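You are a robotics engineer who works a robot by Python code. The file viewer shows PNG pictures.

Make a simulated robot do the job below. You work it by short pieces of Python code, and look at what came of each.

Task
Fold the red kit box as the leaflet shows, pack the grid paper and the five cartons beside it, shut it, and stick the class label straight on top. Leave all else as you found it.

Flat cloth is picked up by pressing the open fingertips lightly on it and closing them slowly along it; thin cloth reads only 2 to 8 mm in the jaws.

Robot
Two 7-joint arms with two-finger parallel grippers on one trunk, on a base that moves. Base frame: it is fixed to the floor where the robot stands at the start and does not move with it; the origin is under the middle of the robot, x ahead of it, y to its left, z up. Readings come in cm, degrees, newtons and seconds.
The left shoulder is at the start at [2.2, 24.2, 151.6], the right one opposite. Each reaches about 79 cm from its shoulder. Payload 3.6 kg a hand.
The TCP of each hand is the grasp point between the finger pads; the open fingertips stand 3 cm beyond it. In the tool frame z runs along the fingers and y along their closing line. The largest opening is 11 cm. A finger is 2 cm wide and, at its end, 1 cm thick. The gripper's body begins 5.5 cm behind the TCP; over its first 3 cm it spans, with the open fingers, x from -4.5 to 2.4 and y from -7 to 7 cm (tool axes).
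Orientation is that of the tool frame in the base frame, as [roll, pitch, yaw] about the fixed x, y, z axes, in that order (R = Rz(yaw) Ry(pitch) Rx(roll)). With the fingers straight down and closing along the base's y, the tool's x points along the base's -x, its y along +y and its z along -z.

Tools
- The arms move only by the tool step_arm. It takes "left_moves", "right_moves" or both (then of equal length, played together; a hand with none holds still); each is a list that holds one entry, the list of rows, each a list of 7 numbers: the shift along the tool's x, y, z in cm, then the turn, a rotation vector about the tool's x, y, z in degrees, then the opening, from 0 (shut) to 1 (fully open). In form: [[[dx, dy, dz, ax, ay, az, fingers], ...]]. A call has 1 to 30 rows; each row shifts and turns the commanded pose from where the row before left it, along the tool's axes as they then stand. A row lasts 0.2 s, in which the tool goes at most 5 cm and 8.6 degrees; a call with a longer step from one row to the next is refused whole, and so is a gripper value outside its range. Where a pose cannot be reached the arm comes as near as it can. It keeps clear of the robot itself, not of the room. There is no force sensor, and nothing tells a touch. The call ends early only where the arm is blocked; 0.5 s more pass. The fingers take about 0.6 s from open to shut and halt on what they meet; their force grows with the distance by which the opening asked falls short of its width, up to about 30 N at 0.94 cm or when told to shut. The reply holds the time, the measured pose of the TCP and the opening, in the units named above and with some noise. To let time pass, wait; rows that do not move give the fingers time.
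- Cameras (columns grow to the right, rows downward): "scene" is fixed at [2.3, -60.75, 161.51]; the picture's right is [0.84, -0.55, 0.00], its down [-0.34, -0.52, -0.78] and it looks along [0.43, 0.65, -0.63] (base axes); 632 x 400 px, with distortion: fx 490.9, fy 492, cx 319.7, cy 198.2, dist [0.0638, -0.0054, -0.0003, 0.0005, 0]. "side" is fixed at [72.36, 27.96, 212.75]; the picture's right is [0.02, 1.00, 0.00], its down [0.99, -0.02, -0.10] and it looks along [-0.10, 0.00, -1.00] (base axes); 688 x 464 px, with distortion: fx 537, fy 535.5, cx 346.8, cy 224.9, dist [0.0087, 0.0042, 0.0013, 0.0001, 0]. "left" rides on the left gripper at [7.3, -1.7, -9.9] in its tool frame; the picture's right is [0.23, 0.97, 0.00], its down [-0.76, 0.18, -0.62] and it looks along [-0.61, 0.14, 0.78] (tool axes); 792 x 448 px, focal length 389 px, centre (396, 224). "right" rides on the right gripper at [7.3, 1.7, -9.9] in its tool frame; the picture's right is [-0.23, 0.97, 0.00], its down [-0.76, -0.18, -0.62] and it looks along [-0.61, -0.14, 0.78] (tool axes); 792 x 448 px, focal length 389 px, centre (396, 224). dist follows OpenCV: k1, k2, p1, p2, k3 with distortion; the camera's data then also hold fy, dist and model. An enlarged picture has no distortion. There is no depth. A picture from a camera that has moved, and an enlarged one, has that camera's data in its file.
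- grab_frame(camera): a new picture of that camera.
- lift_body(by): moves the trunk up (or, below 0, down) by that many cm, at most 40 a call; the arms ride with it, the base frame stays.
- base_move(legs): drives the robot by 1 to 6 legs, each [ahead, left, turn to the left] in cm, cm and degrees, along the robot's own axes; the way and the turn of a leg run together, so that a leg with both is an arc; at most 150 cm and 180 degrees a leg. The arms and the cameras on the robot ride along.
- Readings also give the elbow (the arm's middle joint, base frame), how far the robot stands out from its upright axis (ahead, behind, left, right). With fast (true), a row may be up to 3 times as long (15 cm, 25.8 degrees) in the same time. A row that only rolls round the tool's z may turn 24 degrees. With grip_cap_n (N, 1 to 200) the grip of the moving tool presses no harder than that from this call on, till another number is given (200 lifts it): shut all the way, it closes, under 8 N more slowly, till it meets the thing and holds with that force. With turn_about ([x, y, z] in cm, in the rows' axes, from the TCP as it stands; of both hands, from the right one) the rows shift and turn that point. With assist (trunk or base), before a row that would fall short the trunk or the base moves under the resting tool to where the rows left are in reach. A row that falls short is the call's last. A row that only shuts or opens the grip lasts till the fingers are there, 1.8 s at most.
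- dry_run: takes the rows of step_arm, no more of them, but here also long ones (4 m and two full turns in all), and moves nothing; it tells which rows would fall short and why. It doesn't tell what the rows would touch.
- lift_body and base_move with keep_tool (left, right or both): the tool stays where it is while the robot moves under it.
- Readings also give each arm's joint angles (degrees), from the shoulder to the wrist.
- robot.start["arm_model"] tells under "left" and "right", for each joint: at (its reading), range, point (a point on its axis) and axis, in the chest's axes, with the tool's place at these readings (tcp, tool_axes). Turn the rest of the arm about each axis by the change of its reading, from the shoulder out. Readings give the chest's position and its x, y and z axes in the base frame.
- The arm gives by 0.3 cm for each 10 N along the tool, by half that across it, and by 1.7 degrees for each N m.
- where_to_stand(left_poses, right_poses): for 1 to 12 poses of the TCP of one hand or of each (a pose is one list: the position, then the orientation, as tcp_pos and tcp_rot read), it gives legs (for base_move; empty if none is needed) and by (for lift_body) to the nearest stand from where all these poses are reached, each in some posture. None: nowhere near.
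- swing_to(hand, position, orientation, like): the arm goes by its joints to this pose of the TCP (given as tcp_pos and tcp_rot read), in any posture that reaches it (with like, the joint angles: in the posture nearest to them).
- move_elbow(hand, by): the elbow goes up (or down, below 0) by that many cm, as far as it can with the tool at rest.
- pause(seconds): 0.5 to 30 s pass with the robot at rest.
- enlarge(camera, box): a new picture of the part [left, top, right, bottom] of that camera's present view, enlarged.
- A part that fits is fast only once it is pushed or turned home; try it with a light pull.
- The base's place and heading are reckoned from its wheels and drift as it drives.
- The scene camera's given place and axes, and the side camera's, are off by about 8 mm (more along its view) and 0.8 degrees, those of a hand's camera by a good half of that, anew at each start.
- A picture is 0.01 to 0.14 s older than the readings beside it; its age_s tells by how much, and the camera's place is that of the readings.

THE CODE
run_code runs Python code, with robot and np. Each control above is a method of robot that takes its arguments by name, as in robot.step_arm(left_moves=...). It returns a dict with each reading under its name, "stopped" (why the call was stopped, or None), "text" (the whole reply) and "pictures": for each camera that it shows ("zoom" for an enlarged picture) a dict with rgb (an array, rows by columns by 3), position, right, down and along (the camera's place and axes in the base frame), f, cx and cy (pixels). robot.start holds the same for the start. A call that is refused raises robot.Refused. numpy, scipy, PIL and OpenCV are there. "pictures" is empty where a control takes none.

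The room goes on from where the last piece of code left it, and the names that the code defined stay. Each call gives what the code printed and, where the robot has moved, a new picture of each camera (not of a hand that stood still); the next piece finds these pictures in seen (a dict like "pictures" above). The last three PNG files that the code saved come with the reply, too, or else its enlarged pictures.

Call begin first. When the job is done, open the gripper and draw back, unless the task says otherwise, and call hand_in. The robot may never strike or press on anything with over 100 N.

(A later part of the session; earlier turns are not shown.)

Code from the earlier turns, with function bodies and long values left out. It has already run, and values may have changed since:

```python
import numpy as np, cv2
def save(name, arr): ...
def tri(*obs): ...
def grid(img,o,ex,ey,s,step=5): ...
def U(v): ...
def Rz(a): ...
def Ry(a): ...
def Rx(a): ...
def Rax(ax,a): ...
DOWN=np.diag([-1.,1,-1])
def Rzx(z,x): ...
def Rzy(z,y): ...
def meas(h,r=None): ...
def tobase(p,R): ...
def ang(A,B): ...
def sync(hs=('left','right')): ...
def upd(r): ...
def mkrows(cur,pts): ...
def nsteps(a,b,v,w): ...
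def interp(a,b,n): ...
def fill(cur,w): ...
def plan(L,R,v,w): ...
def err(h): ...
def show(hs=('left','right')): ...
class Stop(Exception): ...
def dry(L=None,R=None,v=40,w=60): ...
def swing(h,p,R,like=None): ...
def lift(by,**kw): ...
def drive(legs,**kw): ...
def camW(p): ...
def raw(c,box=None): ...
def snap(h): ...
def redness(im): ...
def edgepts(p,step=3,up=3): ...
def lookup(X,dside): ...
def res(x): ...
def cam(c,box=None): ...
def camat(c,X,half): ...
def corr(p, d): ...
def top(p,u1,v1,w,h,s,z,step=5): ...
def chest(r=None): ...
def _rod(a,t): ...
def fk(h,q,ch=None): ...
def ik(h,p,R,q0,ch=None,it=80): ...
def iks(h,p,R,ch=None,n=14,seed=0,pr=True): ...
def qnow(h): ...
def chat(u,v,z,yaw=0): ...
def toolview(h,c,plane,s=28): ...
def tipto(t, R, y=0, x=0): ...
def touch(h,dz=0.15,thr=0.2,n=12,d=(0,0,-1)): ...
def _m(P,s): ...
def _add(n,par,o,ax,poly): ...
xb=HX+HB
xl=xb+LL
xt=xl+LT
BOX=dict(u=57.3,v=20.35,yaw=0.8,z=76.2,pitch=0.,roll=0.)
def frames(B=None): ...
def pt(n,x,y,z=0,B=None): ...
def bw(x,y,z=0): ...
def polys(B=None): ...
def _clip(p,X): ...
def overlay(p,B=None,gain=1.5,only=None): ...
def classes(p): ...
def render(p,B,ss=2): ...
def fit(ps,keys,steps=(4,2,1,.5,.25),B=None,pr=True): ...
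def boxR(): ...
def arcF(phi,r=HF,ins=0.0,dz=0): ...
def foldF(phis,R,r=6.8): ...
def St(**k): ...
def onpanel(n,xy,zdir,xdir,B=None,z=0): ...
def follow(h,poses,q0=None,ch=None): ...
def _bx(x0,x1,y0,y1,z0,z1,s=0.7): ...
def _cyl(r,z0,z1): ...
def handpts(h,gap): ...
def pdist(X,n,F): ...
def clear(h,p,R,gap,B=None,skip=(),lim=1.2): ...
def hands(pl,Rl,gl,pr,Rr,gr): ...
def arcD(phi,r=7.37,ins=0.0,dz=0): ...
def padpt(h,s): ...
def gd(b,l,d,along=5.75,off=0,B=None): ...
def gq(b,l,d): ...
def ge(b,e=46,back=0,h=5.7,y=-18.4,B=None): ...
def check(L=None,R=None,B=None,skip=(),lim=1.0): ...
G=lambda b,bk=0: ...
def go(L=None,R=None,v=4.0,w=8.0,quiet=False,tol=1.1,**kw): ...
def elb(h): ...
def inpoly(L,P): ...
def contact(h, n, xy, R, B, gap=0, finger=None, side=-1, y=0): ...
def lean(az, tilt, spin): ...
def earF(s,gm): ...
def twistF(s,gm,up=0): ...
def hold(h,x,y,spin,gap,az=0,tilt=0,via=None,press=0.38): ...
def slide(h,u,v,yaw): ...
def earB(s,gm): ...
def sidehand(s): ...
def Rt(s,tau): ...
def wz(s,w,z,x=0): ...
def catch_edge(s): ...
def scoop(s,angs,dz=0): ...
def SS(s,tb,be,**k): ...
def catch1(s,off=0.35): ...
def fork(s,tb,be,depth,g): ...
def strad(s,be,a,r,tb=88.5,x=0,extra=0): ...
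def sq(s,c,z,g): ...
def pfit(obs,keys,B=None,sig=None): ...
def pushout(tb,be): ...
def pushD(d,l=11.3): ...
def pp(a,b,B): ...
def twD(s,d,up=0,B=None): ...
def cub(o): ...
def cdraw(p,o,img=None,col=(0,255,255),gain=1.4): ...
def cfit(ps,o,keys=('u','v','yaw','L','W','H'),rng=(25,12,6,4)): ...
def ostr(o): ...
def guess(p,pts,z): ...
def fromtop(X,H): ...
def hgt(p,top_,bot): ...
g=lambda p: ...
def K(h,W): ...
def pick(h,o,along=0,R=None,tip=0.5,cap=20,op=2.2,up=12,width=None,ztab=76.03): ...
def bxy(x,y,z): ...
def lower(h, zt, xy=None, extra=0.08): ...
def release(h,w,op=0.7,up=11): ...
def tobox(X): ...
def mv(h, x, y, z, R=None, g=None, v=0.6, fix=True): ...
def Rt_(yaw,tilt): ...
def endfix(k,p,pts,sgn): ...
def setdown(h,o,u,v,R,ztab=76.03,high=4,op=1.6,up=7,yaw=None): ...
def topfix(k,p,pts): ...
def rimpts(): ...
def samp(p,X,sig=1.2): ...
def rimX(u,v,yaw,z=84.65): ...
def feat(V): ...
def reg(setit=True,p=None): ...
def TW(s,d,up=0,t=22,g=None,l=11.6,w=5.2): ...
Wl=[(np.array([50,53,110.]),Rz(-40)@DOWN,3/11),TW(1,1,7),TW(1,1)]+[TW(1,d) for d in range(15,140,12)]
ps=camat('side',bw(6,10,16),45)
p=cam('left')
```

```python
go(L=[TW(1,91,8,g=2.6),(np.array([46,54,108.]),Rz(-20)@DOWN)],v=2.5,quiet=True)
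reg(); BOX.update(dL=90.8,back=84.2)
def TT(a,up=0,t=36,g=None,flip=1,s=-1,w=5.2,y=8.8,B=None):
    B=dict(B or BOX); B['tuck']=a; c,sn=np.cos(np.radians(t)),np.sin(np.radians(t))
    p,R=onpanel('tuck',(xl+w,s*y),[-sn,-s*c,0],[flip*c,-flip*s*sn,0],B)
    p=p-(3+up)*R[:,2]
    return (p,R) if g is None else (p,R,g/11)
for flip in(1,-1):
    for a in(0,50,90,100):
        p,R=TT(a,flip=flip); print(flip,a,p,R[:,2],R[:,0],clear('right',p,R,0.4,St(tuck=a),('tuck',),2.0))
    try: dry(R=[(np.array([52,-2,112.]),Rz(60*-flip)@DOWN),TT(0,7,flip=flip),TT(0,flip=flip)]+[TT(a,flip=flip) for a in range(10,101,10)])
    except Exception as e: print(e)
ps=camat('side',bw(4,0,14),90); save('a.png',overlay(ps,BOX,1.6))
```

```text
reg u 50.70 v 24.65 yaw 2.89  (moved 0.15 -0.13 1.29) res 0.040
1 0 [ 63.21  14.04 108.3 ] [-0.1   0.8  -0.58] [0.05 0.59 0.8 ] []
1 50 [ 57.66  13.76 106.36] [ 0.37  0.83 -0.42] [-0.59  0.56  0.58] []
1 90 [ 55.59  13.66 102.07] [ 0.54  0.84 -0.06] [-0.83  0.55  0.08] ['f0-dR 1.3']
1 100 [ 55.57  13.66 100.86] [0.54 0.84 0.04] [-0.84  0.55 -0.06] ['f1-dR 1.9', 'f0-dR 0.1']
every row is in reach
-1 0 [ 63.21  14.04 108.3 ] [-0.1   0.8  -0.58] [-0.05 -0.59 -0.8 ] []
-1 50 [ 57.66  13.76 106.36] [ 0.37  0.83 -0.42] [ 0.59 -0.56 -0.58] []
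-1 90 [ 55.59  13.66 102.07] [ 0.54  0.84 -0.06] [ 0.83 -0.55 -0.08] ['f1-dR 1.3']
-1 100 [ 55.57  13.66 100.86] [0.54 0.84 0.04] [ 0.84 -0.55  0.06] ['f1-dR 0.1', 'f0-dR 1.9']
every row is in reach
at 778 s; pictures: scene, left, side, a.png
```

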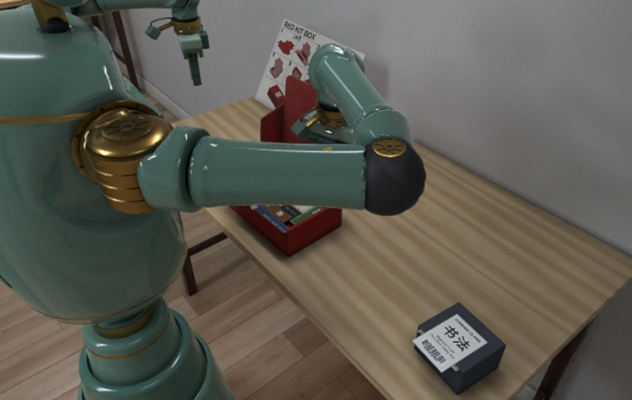

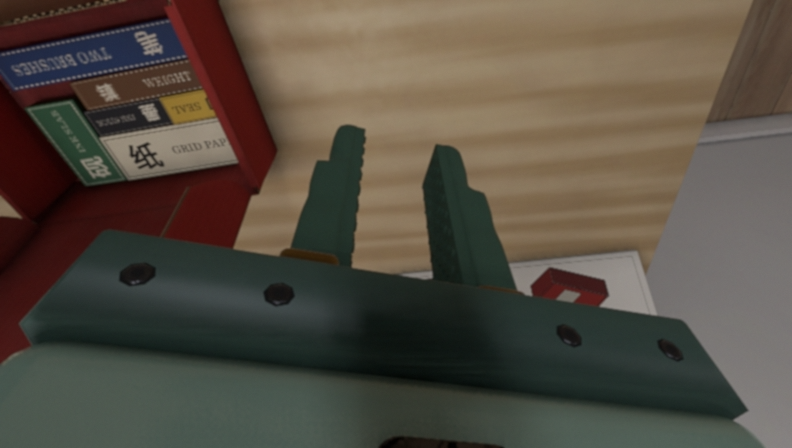

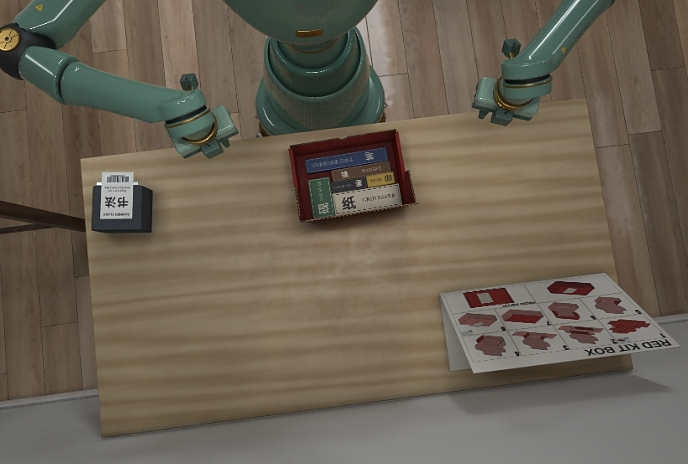

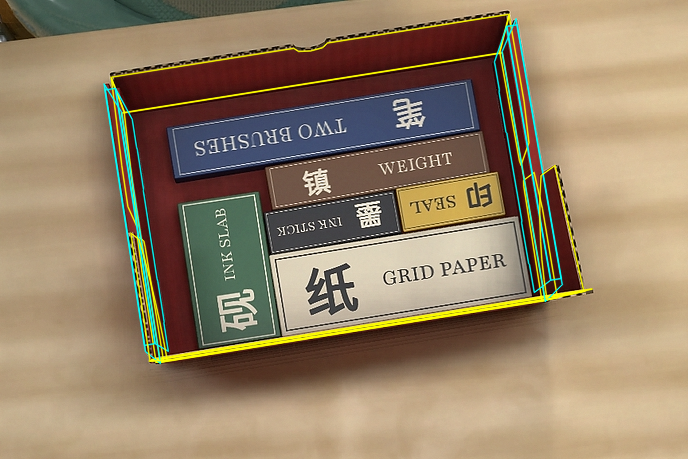

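```python
TT.__defaults__=(0,38,None,-1,-1,5.2,8.6,None)
W=[(np.array([54,-3,112.]),Rz(70)@DOWN,3/11),TT(0,8),TT(0,4)]
check(R=W+[TT(0)],skip=('tuck',),lim=2)
go(R=W,v=2.5)
p=cam('right'); save('a.png',overlay(p,BOX,1.6))
```

```text
n 25 hands 34.2 {}
R p [ 63.39  11.37 110.83] tip [ 63.06  13.72 108.99] z [-0.11  0.78 -0.61] err [-0.23  0.2  -0.  ] 0.4 gap 2.94 q [  73   19  -48   60  135 -104  -26]
at 781 s; pictures: scene, right, side, a.png
```

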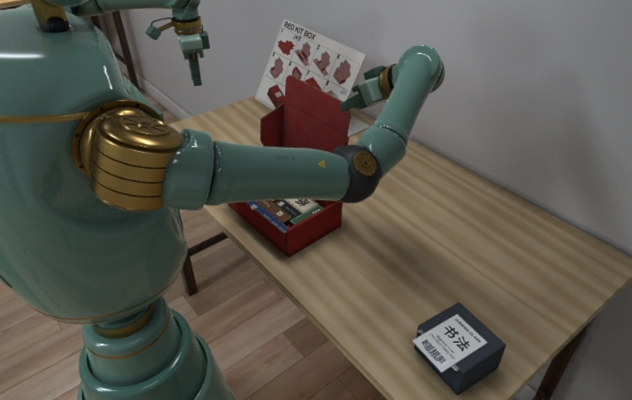

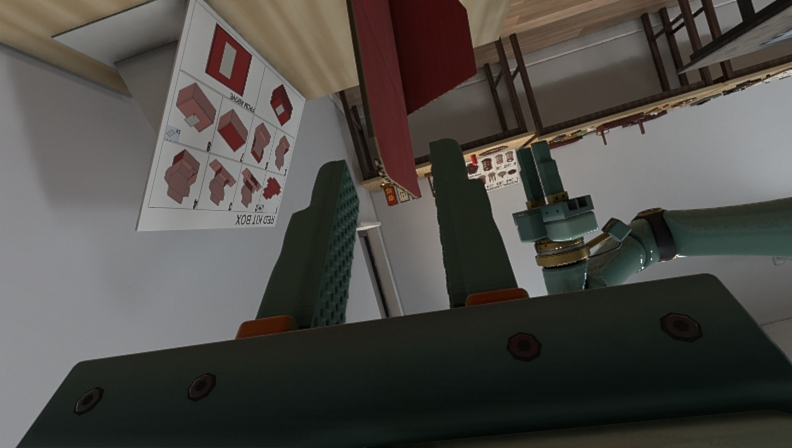

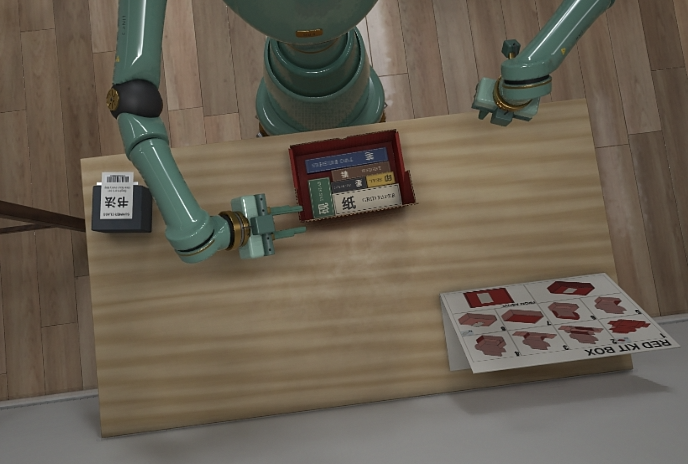

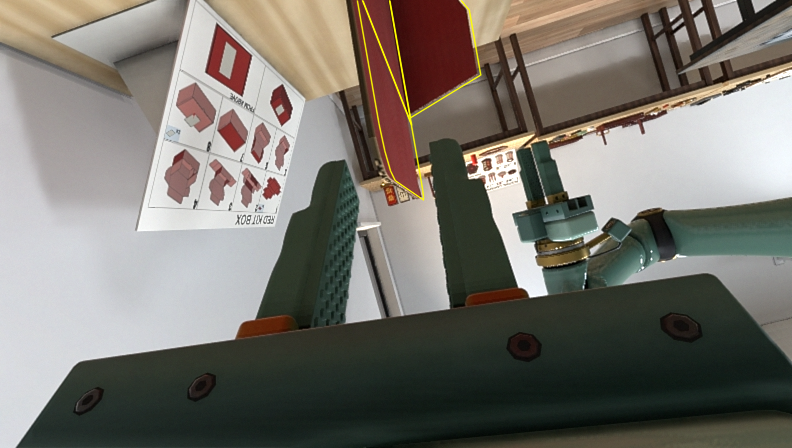

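```python
print(elb('right'))
go(R=[TT(0,0)],v=0.7,quiet=True)
go(R=[TT(0,0,g=1.2),TT(0,0,g=0.42),TT(0,0,g=0.42)],quiet=True)
go(R=[TT(a) for a in np.linspace(4,50,11)],v=1,w=4.5); print(elb('right'))
ps=camat('side',bw(4,0,14),90); save('a.png',overlay(ps,St(tuck=50),1.6))
save('b.png',overlay(cam('right'),St(tuck=50),1.6)); save('c.png',overlay(camat('scene',bw(8,0,18),95),St(tuck=50),1.6))
```

```text
[ 38.94 -13.93 116.18]
R p [ 57.55  13.86 106.81] tip [ 58.7   16.29 105.49] z [ 0.38  0.81 -0.44] err [-0.04 -0.16  0.39] 0.4 gap 0.56 q [ 42  28 -37 105  88 -66 -56]
[ 29.05 -18.25 104.49]
at 789 s; pictures: scene, right, side, a.png, b.png, c.png
```

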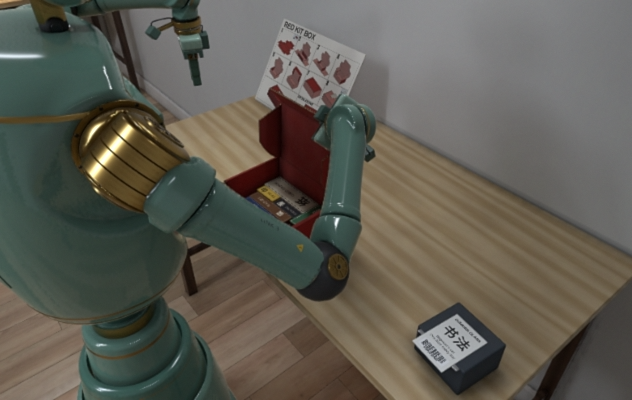

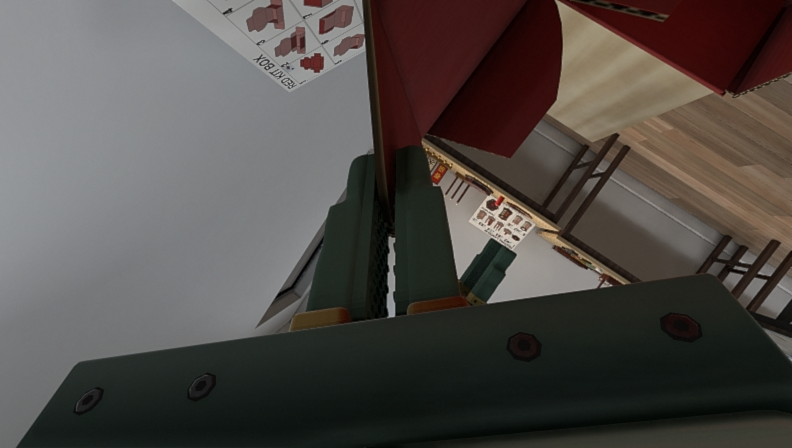

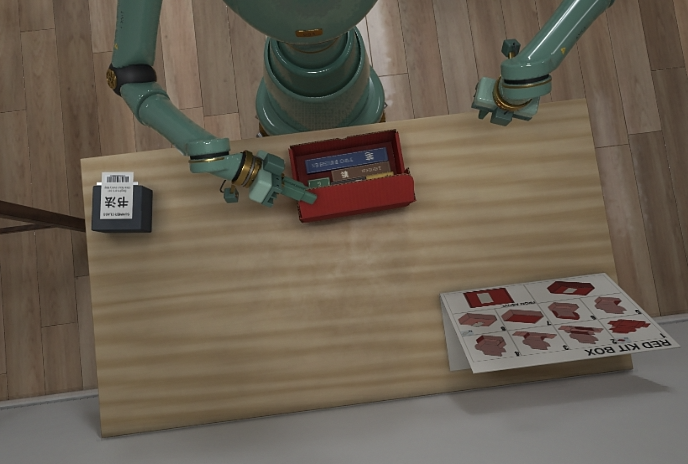

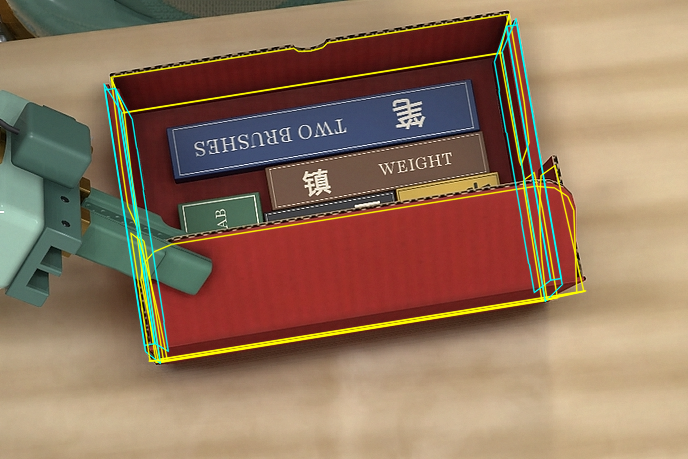

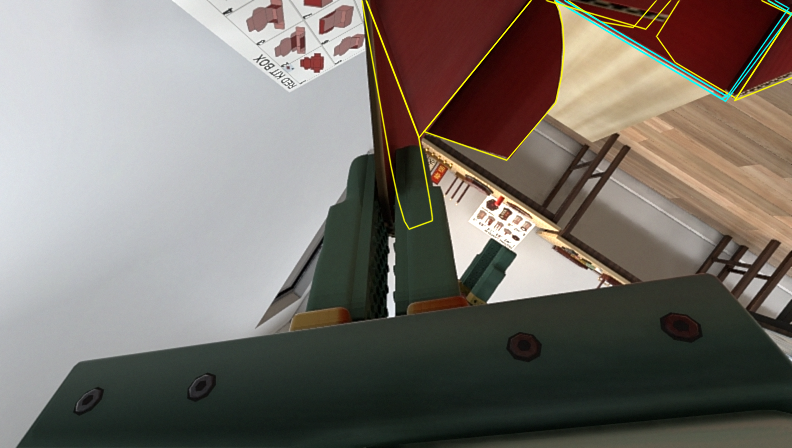

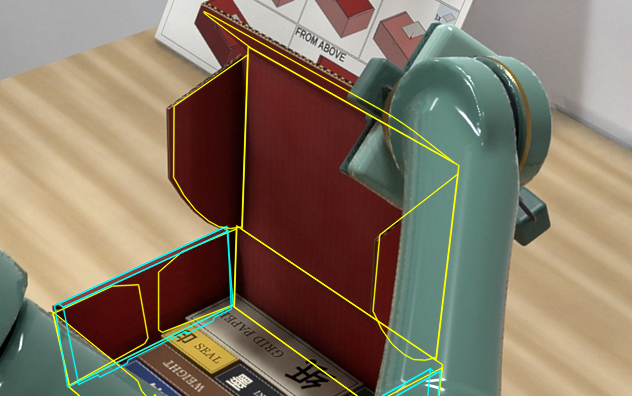

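```python
go(R=[TT(a) for a in np.linspace(54,96,10)],v=1,w=4.5); print(elb('right'))
save('a.png',overlay(camat('scene',bw(8,0,18),95),St(tuck=92),1.6))
go(R=[TT(a) for a in np.linspace(91,68,6)]+[TT(63,g=1.2),TT(59,g=3),TT(59,6,g=3)],v=1,w=4.5); print(elb('right'))
save('b.png',overlay(cam('right'),St(tuck=58),1.6)); save('c.png',overlay(camat('scene',bw(8,0,18),95),St(tuck=58),1.6))
```

```text
R p [ 55.53  13.88 101.58] tip [ 57.26  16.33 101.6 ] z [0.58 0.82 0.01] err [ 0.07 -0.04  0.23] 0.4 gap 0.48 q [  19   24  -32  104   97  -28 -143]
[ 19.85 -16.43  97.9 ]
R p [ 54.05   9.18 107.84] tip [ 55.41  11.62 106.73] z [ 0.45  0.81 -0.37] err [-0.1   0.07  0.04] 0.2 gap 2.99 q [ 34  38 -32 117  87 -58 -63]
[ 24.63 -23.69 104.31]
at 798 s; pictures: scene, right, side, a.png, b.png, c.png
```

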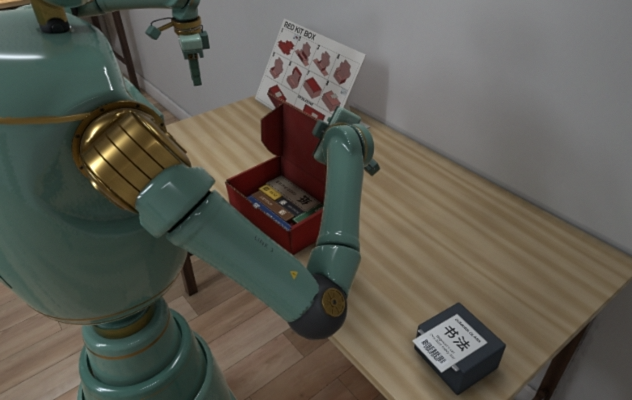

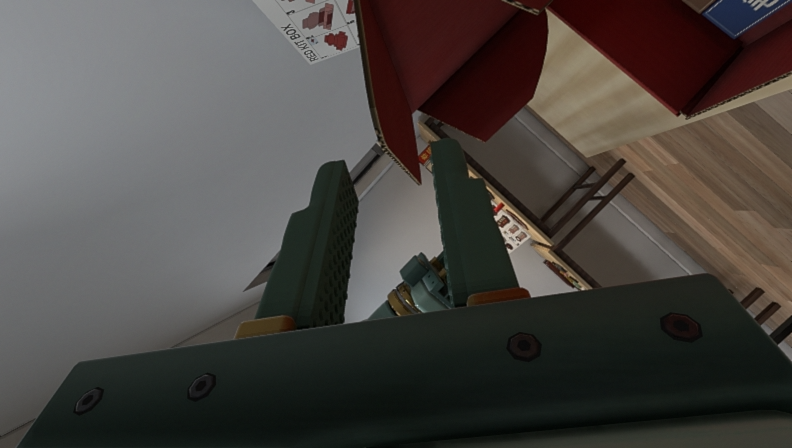

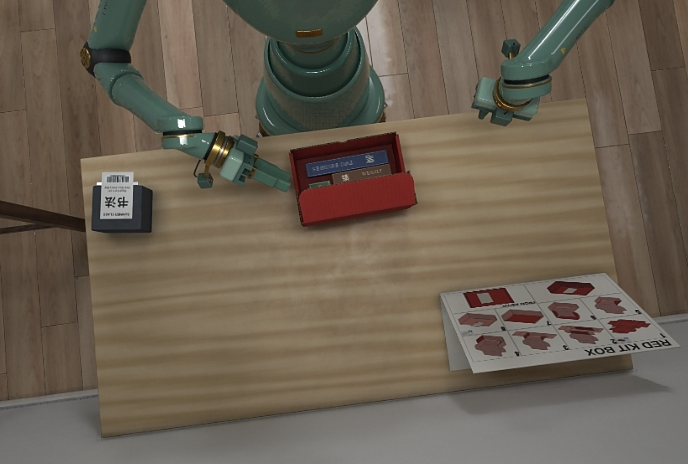

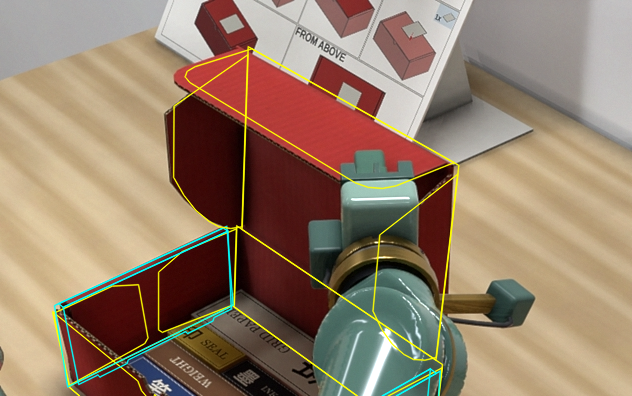

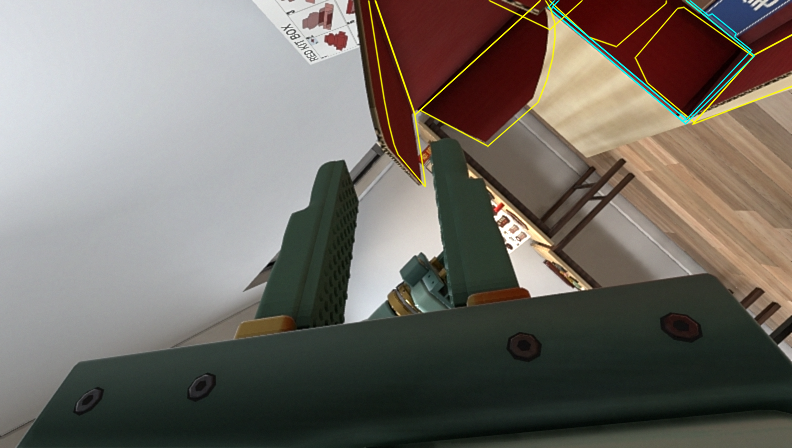

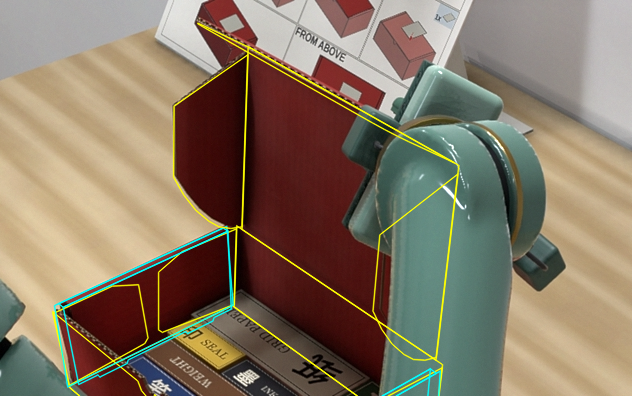

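```python
p0,R_=TT(59,10)
go(R=[(p0,R_),(np.array([50,-4,112.]),Rz(60)@Ry(-20)@DOWN),(np.array([46,-6,108.]),Rz(20)@DOWN,0)],v=2.5,w=6); print(elb('right'))
reg(); BOX['tuck']=55
ps=camat('side',bw(2,0,10),85); save('a.png',np.clip(ps['rgb']*1.7,0,255).astype(np.uint8)); save('b.png',overlay(ps,BOX,1.6))
save('c.png',overlay(cam('right'),BOX,1.6))
```

```text
R p [ 45.96  -5.94 107.96] tip [ 45.96  -5.93 104.96] z [-0.  0. -1.] err [-0.04  0.06 -0.04] 0.2 gap 0.0 q [  86   56  -76  119  131 -121   84]
[ 29.81 -29.69 123.15]
reg u 51.54 v 24.75 yaw 3.74  (moved 0.84 0.10 0.84) res 0.026
at 803 s; pictures: scene, right, side, a.png, b.png, c.png
```

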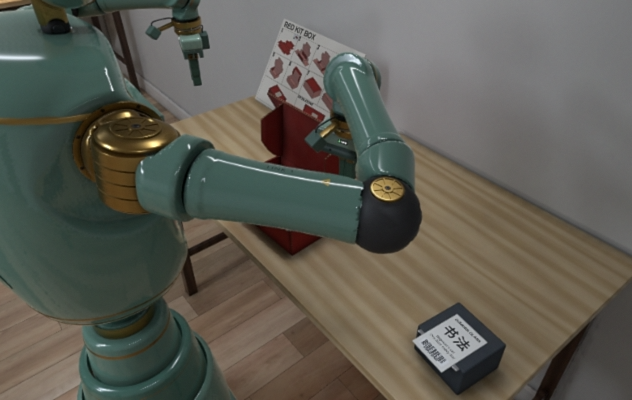

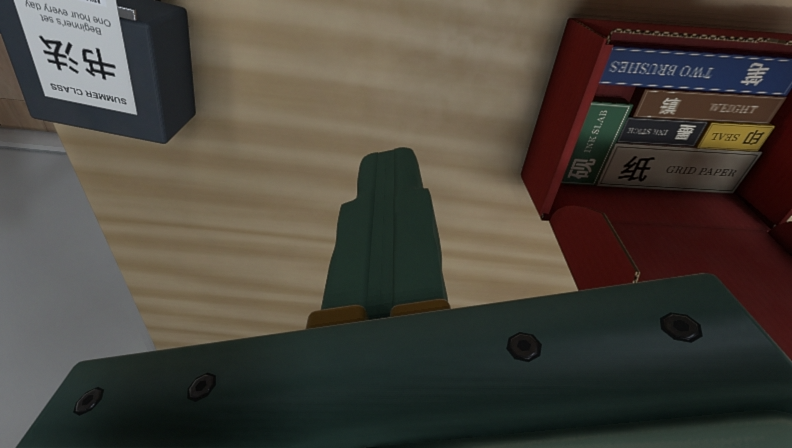

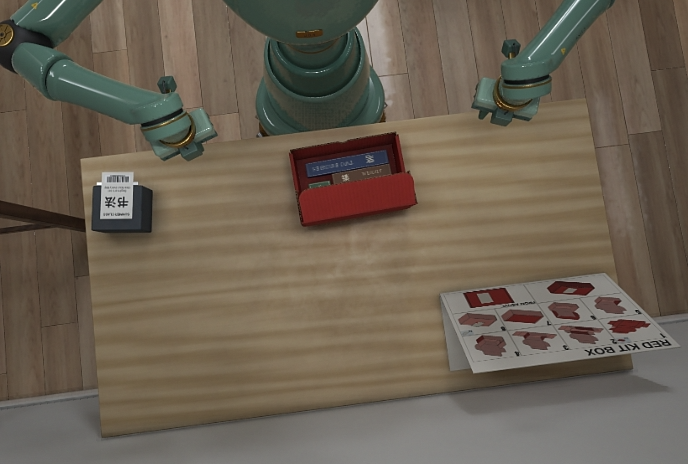

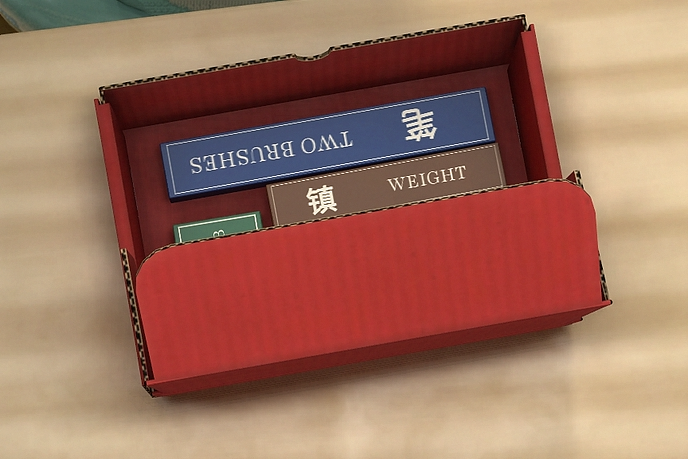

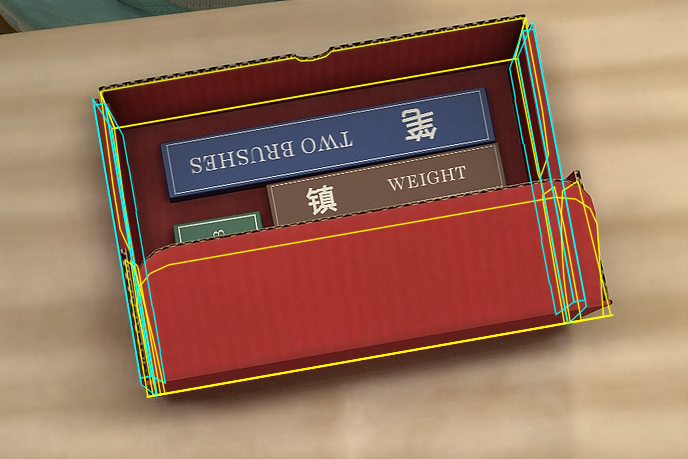

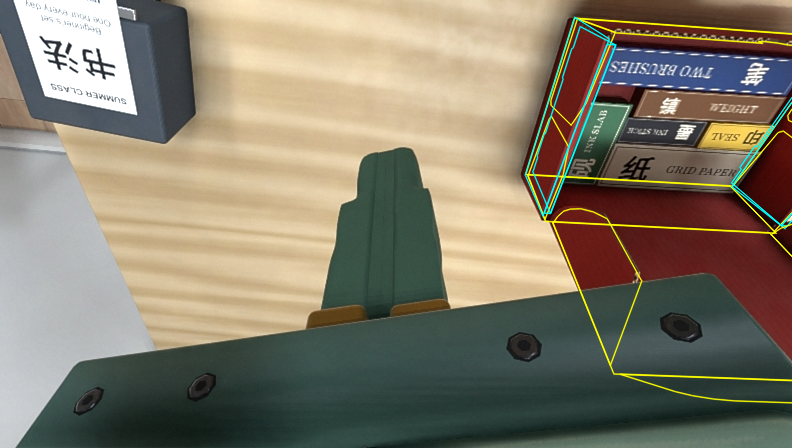

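```python
BOX.update(back=85,lid=1.5,tuck=56)
def LB(T,tuck=None,back=None):
    b=back if back is not None else float(np.interp(T,[86,100,130],[85,87,88.5]))
    return St(back=b,lid=T-b,tuck=BOX['tuck'] if tuck is None else tuck)
RLp=boxR()@Rz(-70)@DOWN
def LP(T,l=13.5,y=4.0,back=None,off=0):
    B=LB(T,back=back); p=contact('left','lid',(xb+l,y),RLp,B,side=-1)
    return p-off*frames(B)['lid'][0][:,2],RLp
for T in(87,100,120,140,150,160,170,180):
    p,R=LP(T); print(T,p,tobox(p+3*R[:,2]),clear('left',p,R,0,LB(T),(),1.5))
p0,_=LP(87,off=1.5)
W=[(np.array([52,48,114.]),RLp,0),(np.array([p0[0]+1,40,114.]),RLp),(np.array([p0[0]+0.5,p0[1],113.]),RLp),(p0,RLp)]
check(L=W,lim=2); dry(L=W+[LP(T) for T in range(90,181,10)])
```

```text
87 [ 63.36  29.53 100.9 ] [12.1  4.  21.7] ['f1-lid 1.5', 'f1-tuck 1.5', 'f0-lid 0.1', 'f0-tuck 0.2', 'rail-tuck 1.3']
100 [ 59.43  29.27 101.08] [ 8.16  4.   21.88] ['f1-lid 1.1', 'f0-lid 0.1', 'f0-tuck 0.3']
120 [54.59 28.96 99.86] [ 3.32  4.   20.66] ['f1-lid 0.9', 'f0-lid 0.1', 'f0-tuck 1.3']
140 [50.47 28.69 96.96] [-0.81  4.   17.76] ['f1-lid 0.7', 'f0-lid 0.1']
150 [48.9  28.59 94.96] [-2.39  4.   15.76] ['f1-lid 0.6', 'f0-lid 0.1']
160 [47.72 28.51 92.7 ] [-3.57  4.   13.5 ] ['f1-lid 0.5', 'f0-lid 0.1']
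170 [46.98 28.46 90.24] [-4.32  4.   11.04] ['f1-lid 0.3', 'f0-lid 0.1']
180 [46.71 28.44 87.68] [-4.58  4.    8.48] ['f1-lid 0.1', 'f0-lid 0.1']
n 35 hands 28.7 {'l:f0-lid': (1.4, 34), 'l:f0-tuck': (1.4, 34), 'l:rail-tuck': (2.0, 34)}
every row is in reach
at 803 s; pictures: scene, side
```

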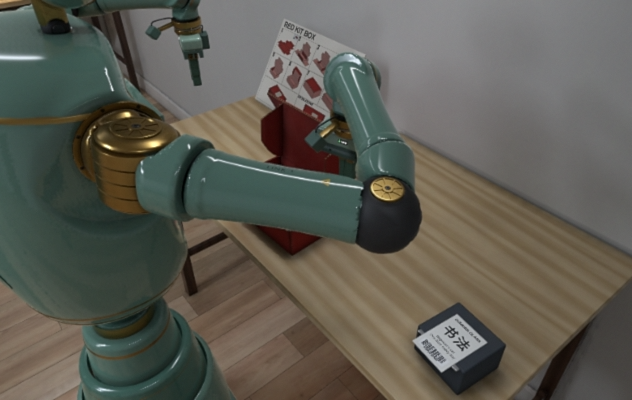

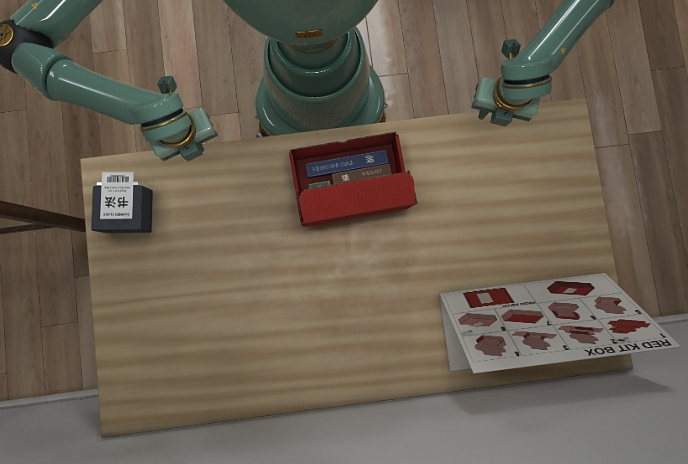

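```python
LP.__defaults__=(14.0,4.0,None,0)
p0,_=LP(87,off=1.5)
W=[(np.array([52,48,114.]),RLp,0),(np.array([p0[0]+1,40,113.]),RLp),(np.array([p0[0]+0.5,p0[1],111.]),RLp),(p0,RLp)]
go(L=W[:3],v=3,quiet=True); go(L=W[3:],v=1.5,quiet=True)
go(L=[LP(T) for T in range(87,118,3)],v=0.7)
B=LB(117)
ps=camat('side',bw(2,0,10),85); save('a.png',overlay(ps,B,1.6))
save('b.png',overlay(cam('right'),B,1.6)); save('c.png',np.clip(camat('right',bw(6,-12.3,9),110)['rgb']*2,0,255).astype(np.uint8))
```

```text
L p [ 54.98  28.89 100.46] tip [54.97 28.89 97.46] z [-0.  0. -1.] err [-0.08 -0.1  -0.14] 0.1 gap 0.0 q [  80   26  -79   92  115 -116   37]
at 813 s; pictures: scene, left, side, a.png, b.png, c.png
```

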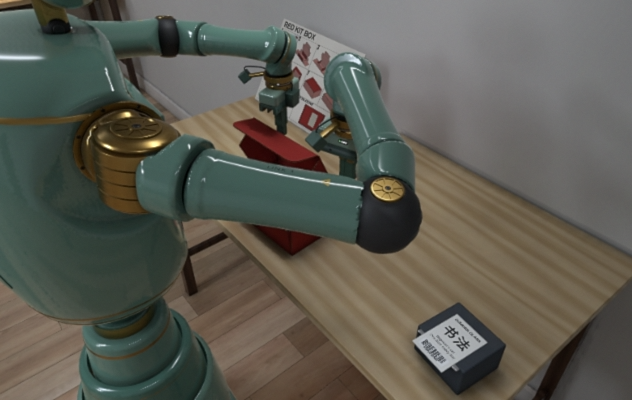

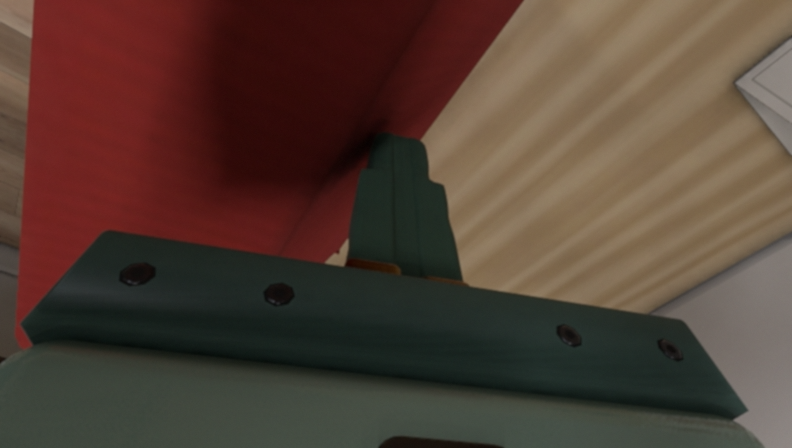

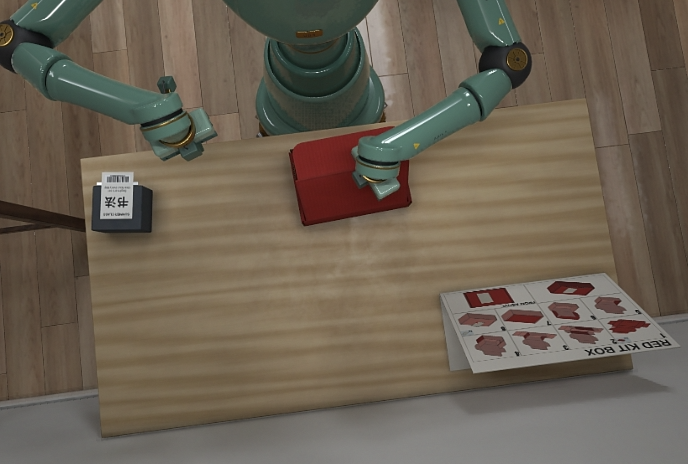

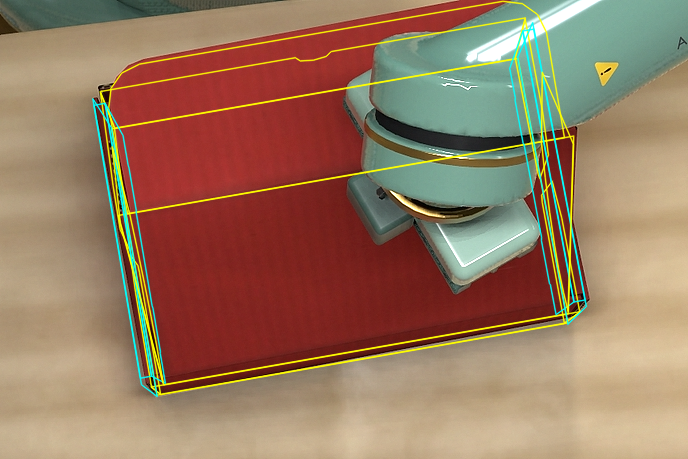

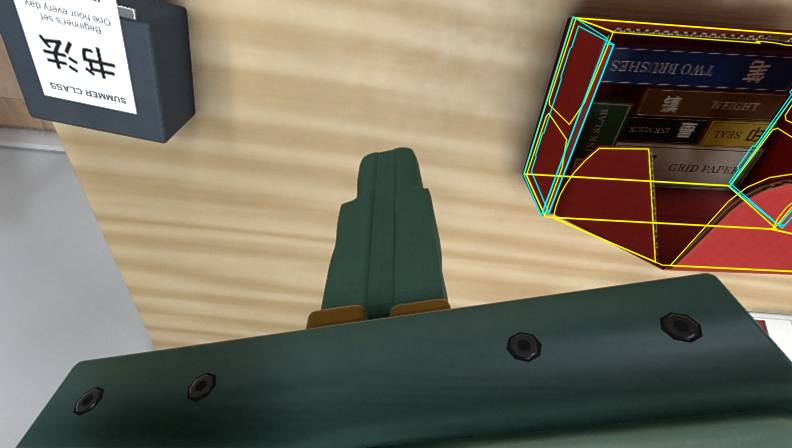

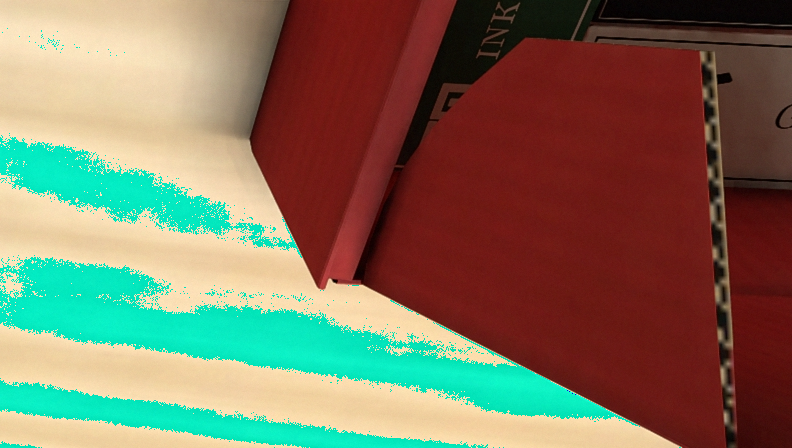

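```python
def br(p,g=1.8): return np.clip(p['rgb'].astype(float)*g,0,255).astype(np.uint8)
RTp=lean(-145,45,35)
def TP(T,a,w=4.5,y=-5.0,off=0,R=None):
    R=RTp if R is None else R; B=LB(T,tuck=a); p=contact('right','tuck',(xl+w,y),R,B,side=-1)
    return p-off*frames(B)['tuck'][0][:,2],R
for T,a in((146,56),(146,80),(146,107),(152,107),(158,106)):
    p,R=TP(T,a); pl,Rl=LP(T); B=LB(T,tuck=a)
    print(T,a,p,clear('right',p,R,0,B,(),2.0),'hands %.1f'%hands(pl,Rl,0,p,R,0),'tuck tip',tobox(pt('tuck',xt,0,0,B)))
Pv=tipto(bxy(-13,-11,92),RTp)
check(R=[(Pv,RTp)],B=LB(117),lim=2); dry(R=[(Pv,RTp),TP(146,56,off=1.5),TP(146,56),TP(146,80),TP(146,107),TP(158,106)])
go(R=[(Pv,RTp)],v=2.5,w=6); print(elb('right'))
go(L=[LP(T) for T in range(119,128,2)],v=0.5)
p=cam('right'); save('a.png',br(p,2.2)); save('b.png',overlay(p,LB(127),2))
```

```text
146 56 [40.64 17.81 95.19] ['f1-tuck 0.3', 'f0-tuck 0.1'] hands 7.9 tuck tip [-12.23   0.    14.96]
146 80 [41.53 17.87 93.34] ['f1-tuck 0.5', 'f0-tuck 0.1'] hands 7.3 tuck tip [-10.45  -0.    12.32]
146 107 [42.8  17.95 92.14] ['f1-tuck 0.7', 'f0-tuck 0.1'] hands 6.8 tuck tip [-7.37  0.   10.51]
152 107 [42.22 17.91 90.42] ['f1-tuck 0.7', 'f0-tuck 0.1'] hands 6.7 tuck tip [-7.51  0.    8.8 ]
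158 106 [41.77 17.88 88.67] ['f1-front 1.5', 'f1-tuck 0.7', 'f0-front 1.5', 'f0-tuck 0.1'] hands 6.7 tuck tip [-7.6  -0.    7.09]
n 16 hands 19.2 {}
every row is in reach
R p [37.61 11.73 94.22] tip [39.27 13.05 92.09] z [ 0.55  0.44 -0.71] err [-0.02  0.13  0.1 ] 0.2 gap 0.0 q [ 38  45 -79 141  30 -82  75]
[ 23.59 -25.32 105.38]
L p [52.7  28.72 99.32] tip [52.69 28.73 96.32] z [-0.  0. -1.] err [-0.01 -0.11 -0.1 ] 0.2 gap 0.0 q [  78   27  -79   97  113 -116   41]
at 818 s; pictures: scene, right, left, side, a.png, b.png
```

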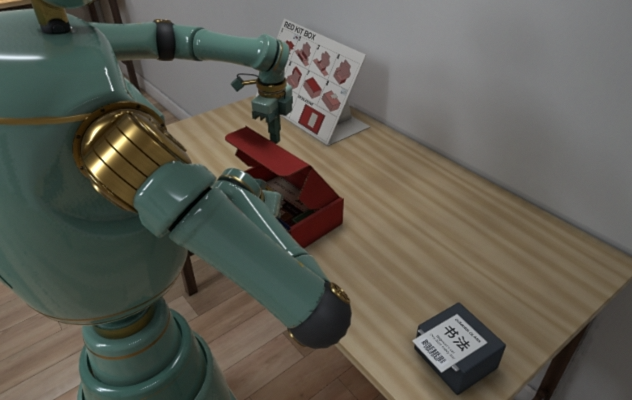

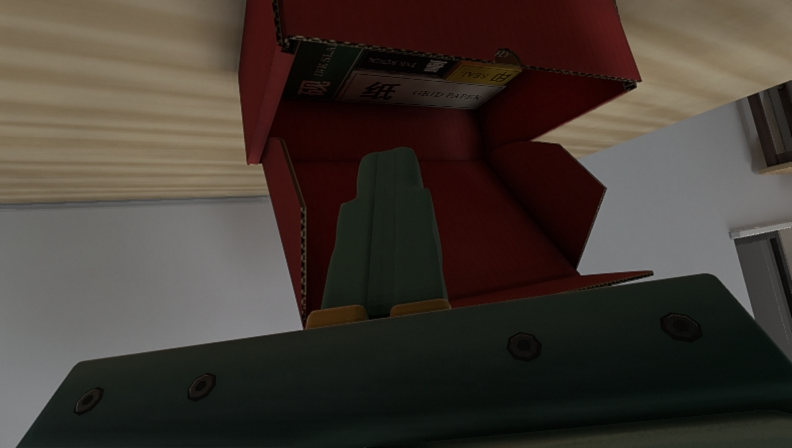

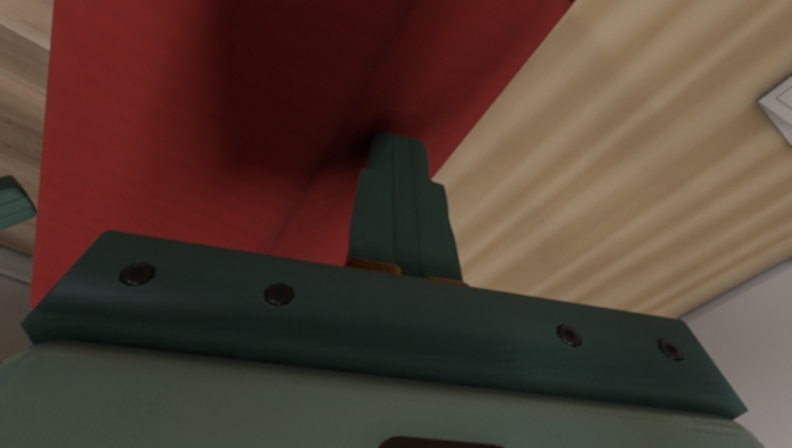

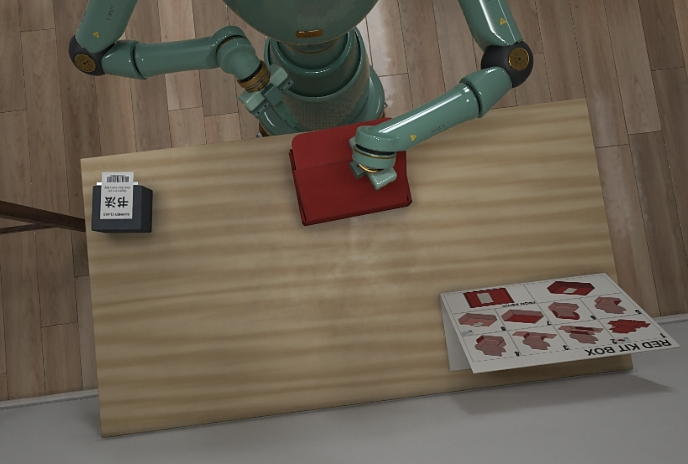

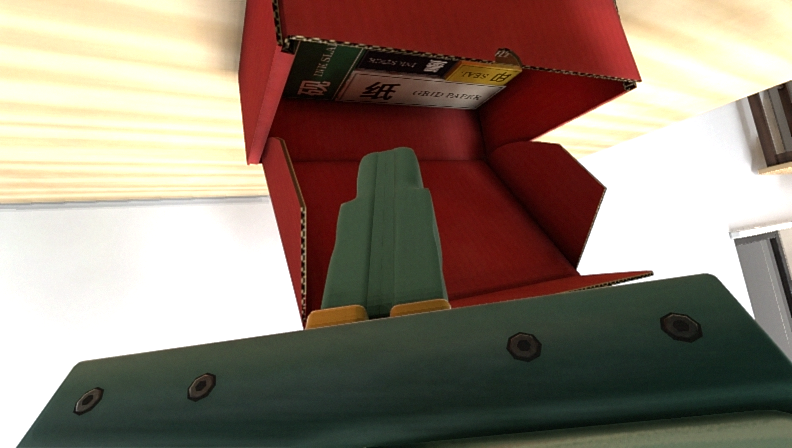

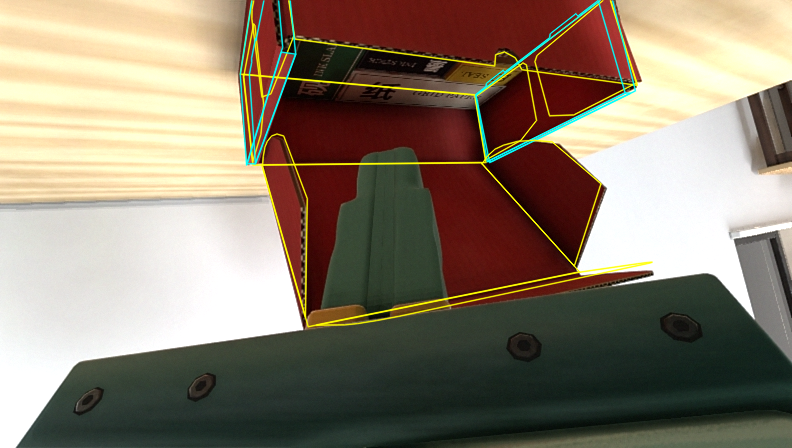

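```python
BOX['tuck']=54
go(R=[(tipto(bxy(-14.5,-13,92),RTp),RTp)],v=1.5,quiet=True)
go(L=[LP(T) for T in np.arange(128.5,138,1.5)],v=0.4)
p=cam('right'); save('a.png',br(camat('right',bw(2,12.4,8.4),70),2.5)); save('b.png',overlay(p,LB(137.5),2)); save('c.png',br(camat('scene',bw(2,-6,8.4),55),1.8))
```

```text
L p [50.59 28.57 97.73] tip [50.59 28.57 94.73] z [-0.  0. -1.] err [ 0.04 -0.12 -0.01] 0.2 gap 0.0 q [  75   29  -81  102  110 -114   43]
at 821 s; pictures: scene, right, left, side, a.png, b.png, c.png
```

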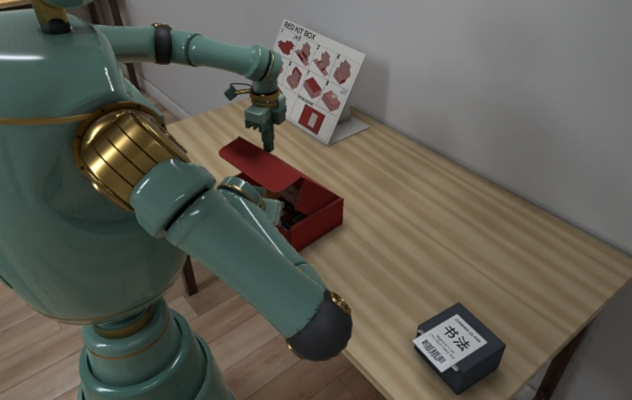

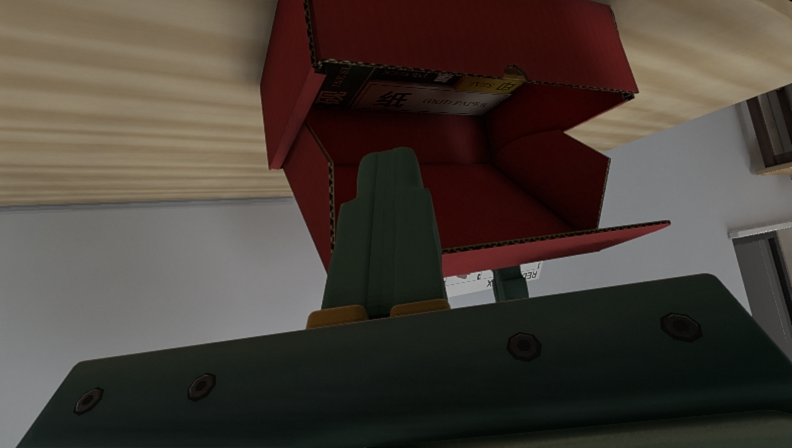

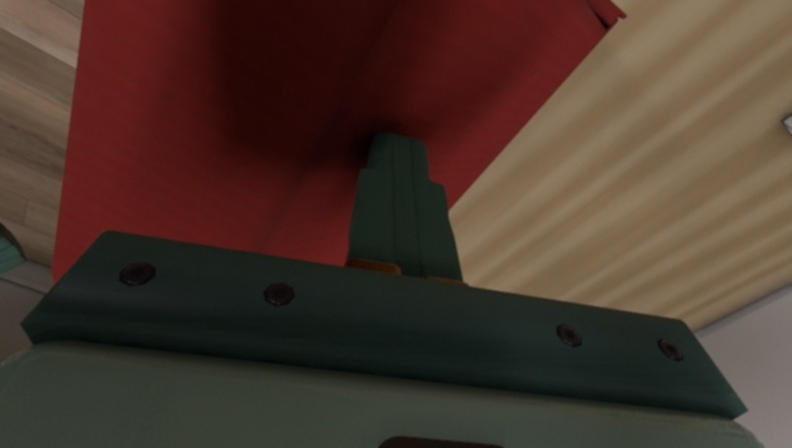

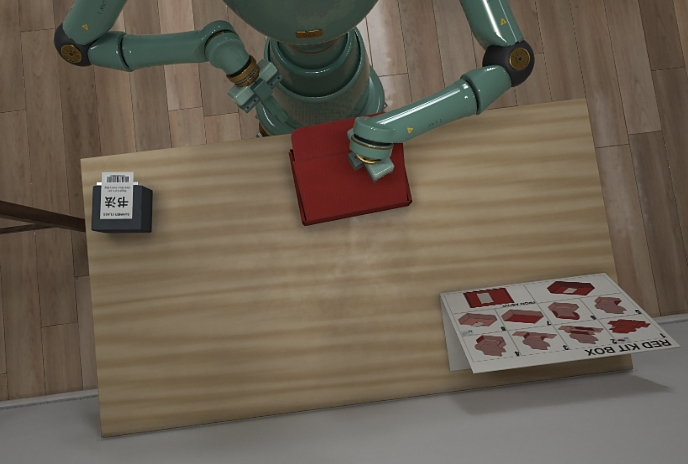

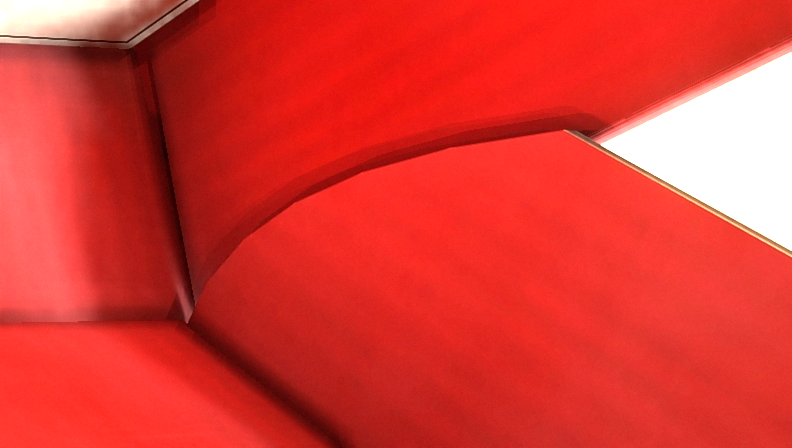

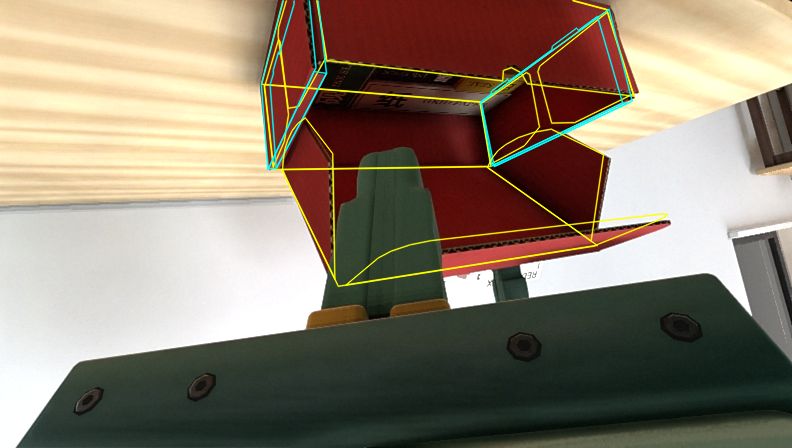

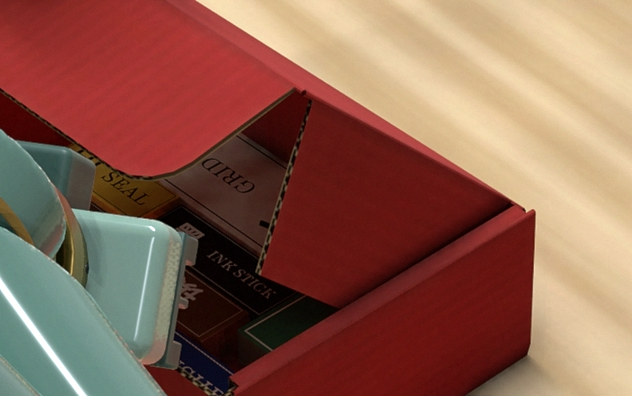

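```python
Pup=tipto(bxy(-14.5,-13,98),RTp)
check(R=[(Pup,RTp)],B=LB(137.5),lim=2)
go(R=[(Pup,RTp)],v=1.5,quiet=True)
go(L=[LP(T) for T in np.arange(139,146.1,1.4)],v=0.4,quiet=True)
W=[TP(146,53,off=3),TP(146,53,off=0.6)]
check(R=W,B=LB(146,tuck=53),lim=1.5)
go(R=W,v=1.5,quiet=True)
go(R=[TP(146,a) for a in np.linspace(54,100,12)],v=0.4)
B=LB(146,tuck=100); p=cam('right'); save('a.png',br(p,2)); save('b.png',overlay(p,B,2)); save('c.png',overlay(camat('scene',bw(-4,-2,10),75),B,1.8))
```

```text
n 4 hands 15.4 {}
DRY 0 4 right hand would fall short: row 1, 2, 3, 4 (row 1: joint 4 at its end (1 is at the shoulder); short by 1.4 cm and 0.0 degrees; the last pose is in reach with the trunk moved by 5.0 cm; with assist the robot looks for a place from which the rows are in reach)
Traceback (most recent call last):
  File "code158", line 3, in <module>
    go(R=[(Pup,RTp)],v=1.5,quiet=True)
    ~~^^^^^^^^^^^^^^^^^^^^^^^^^^^^^^^^
Stop: dry
at 821 s; pictures: scene, side
```

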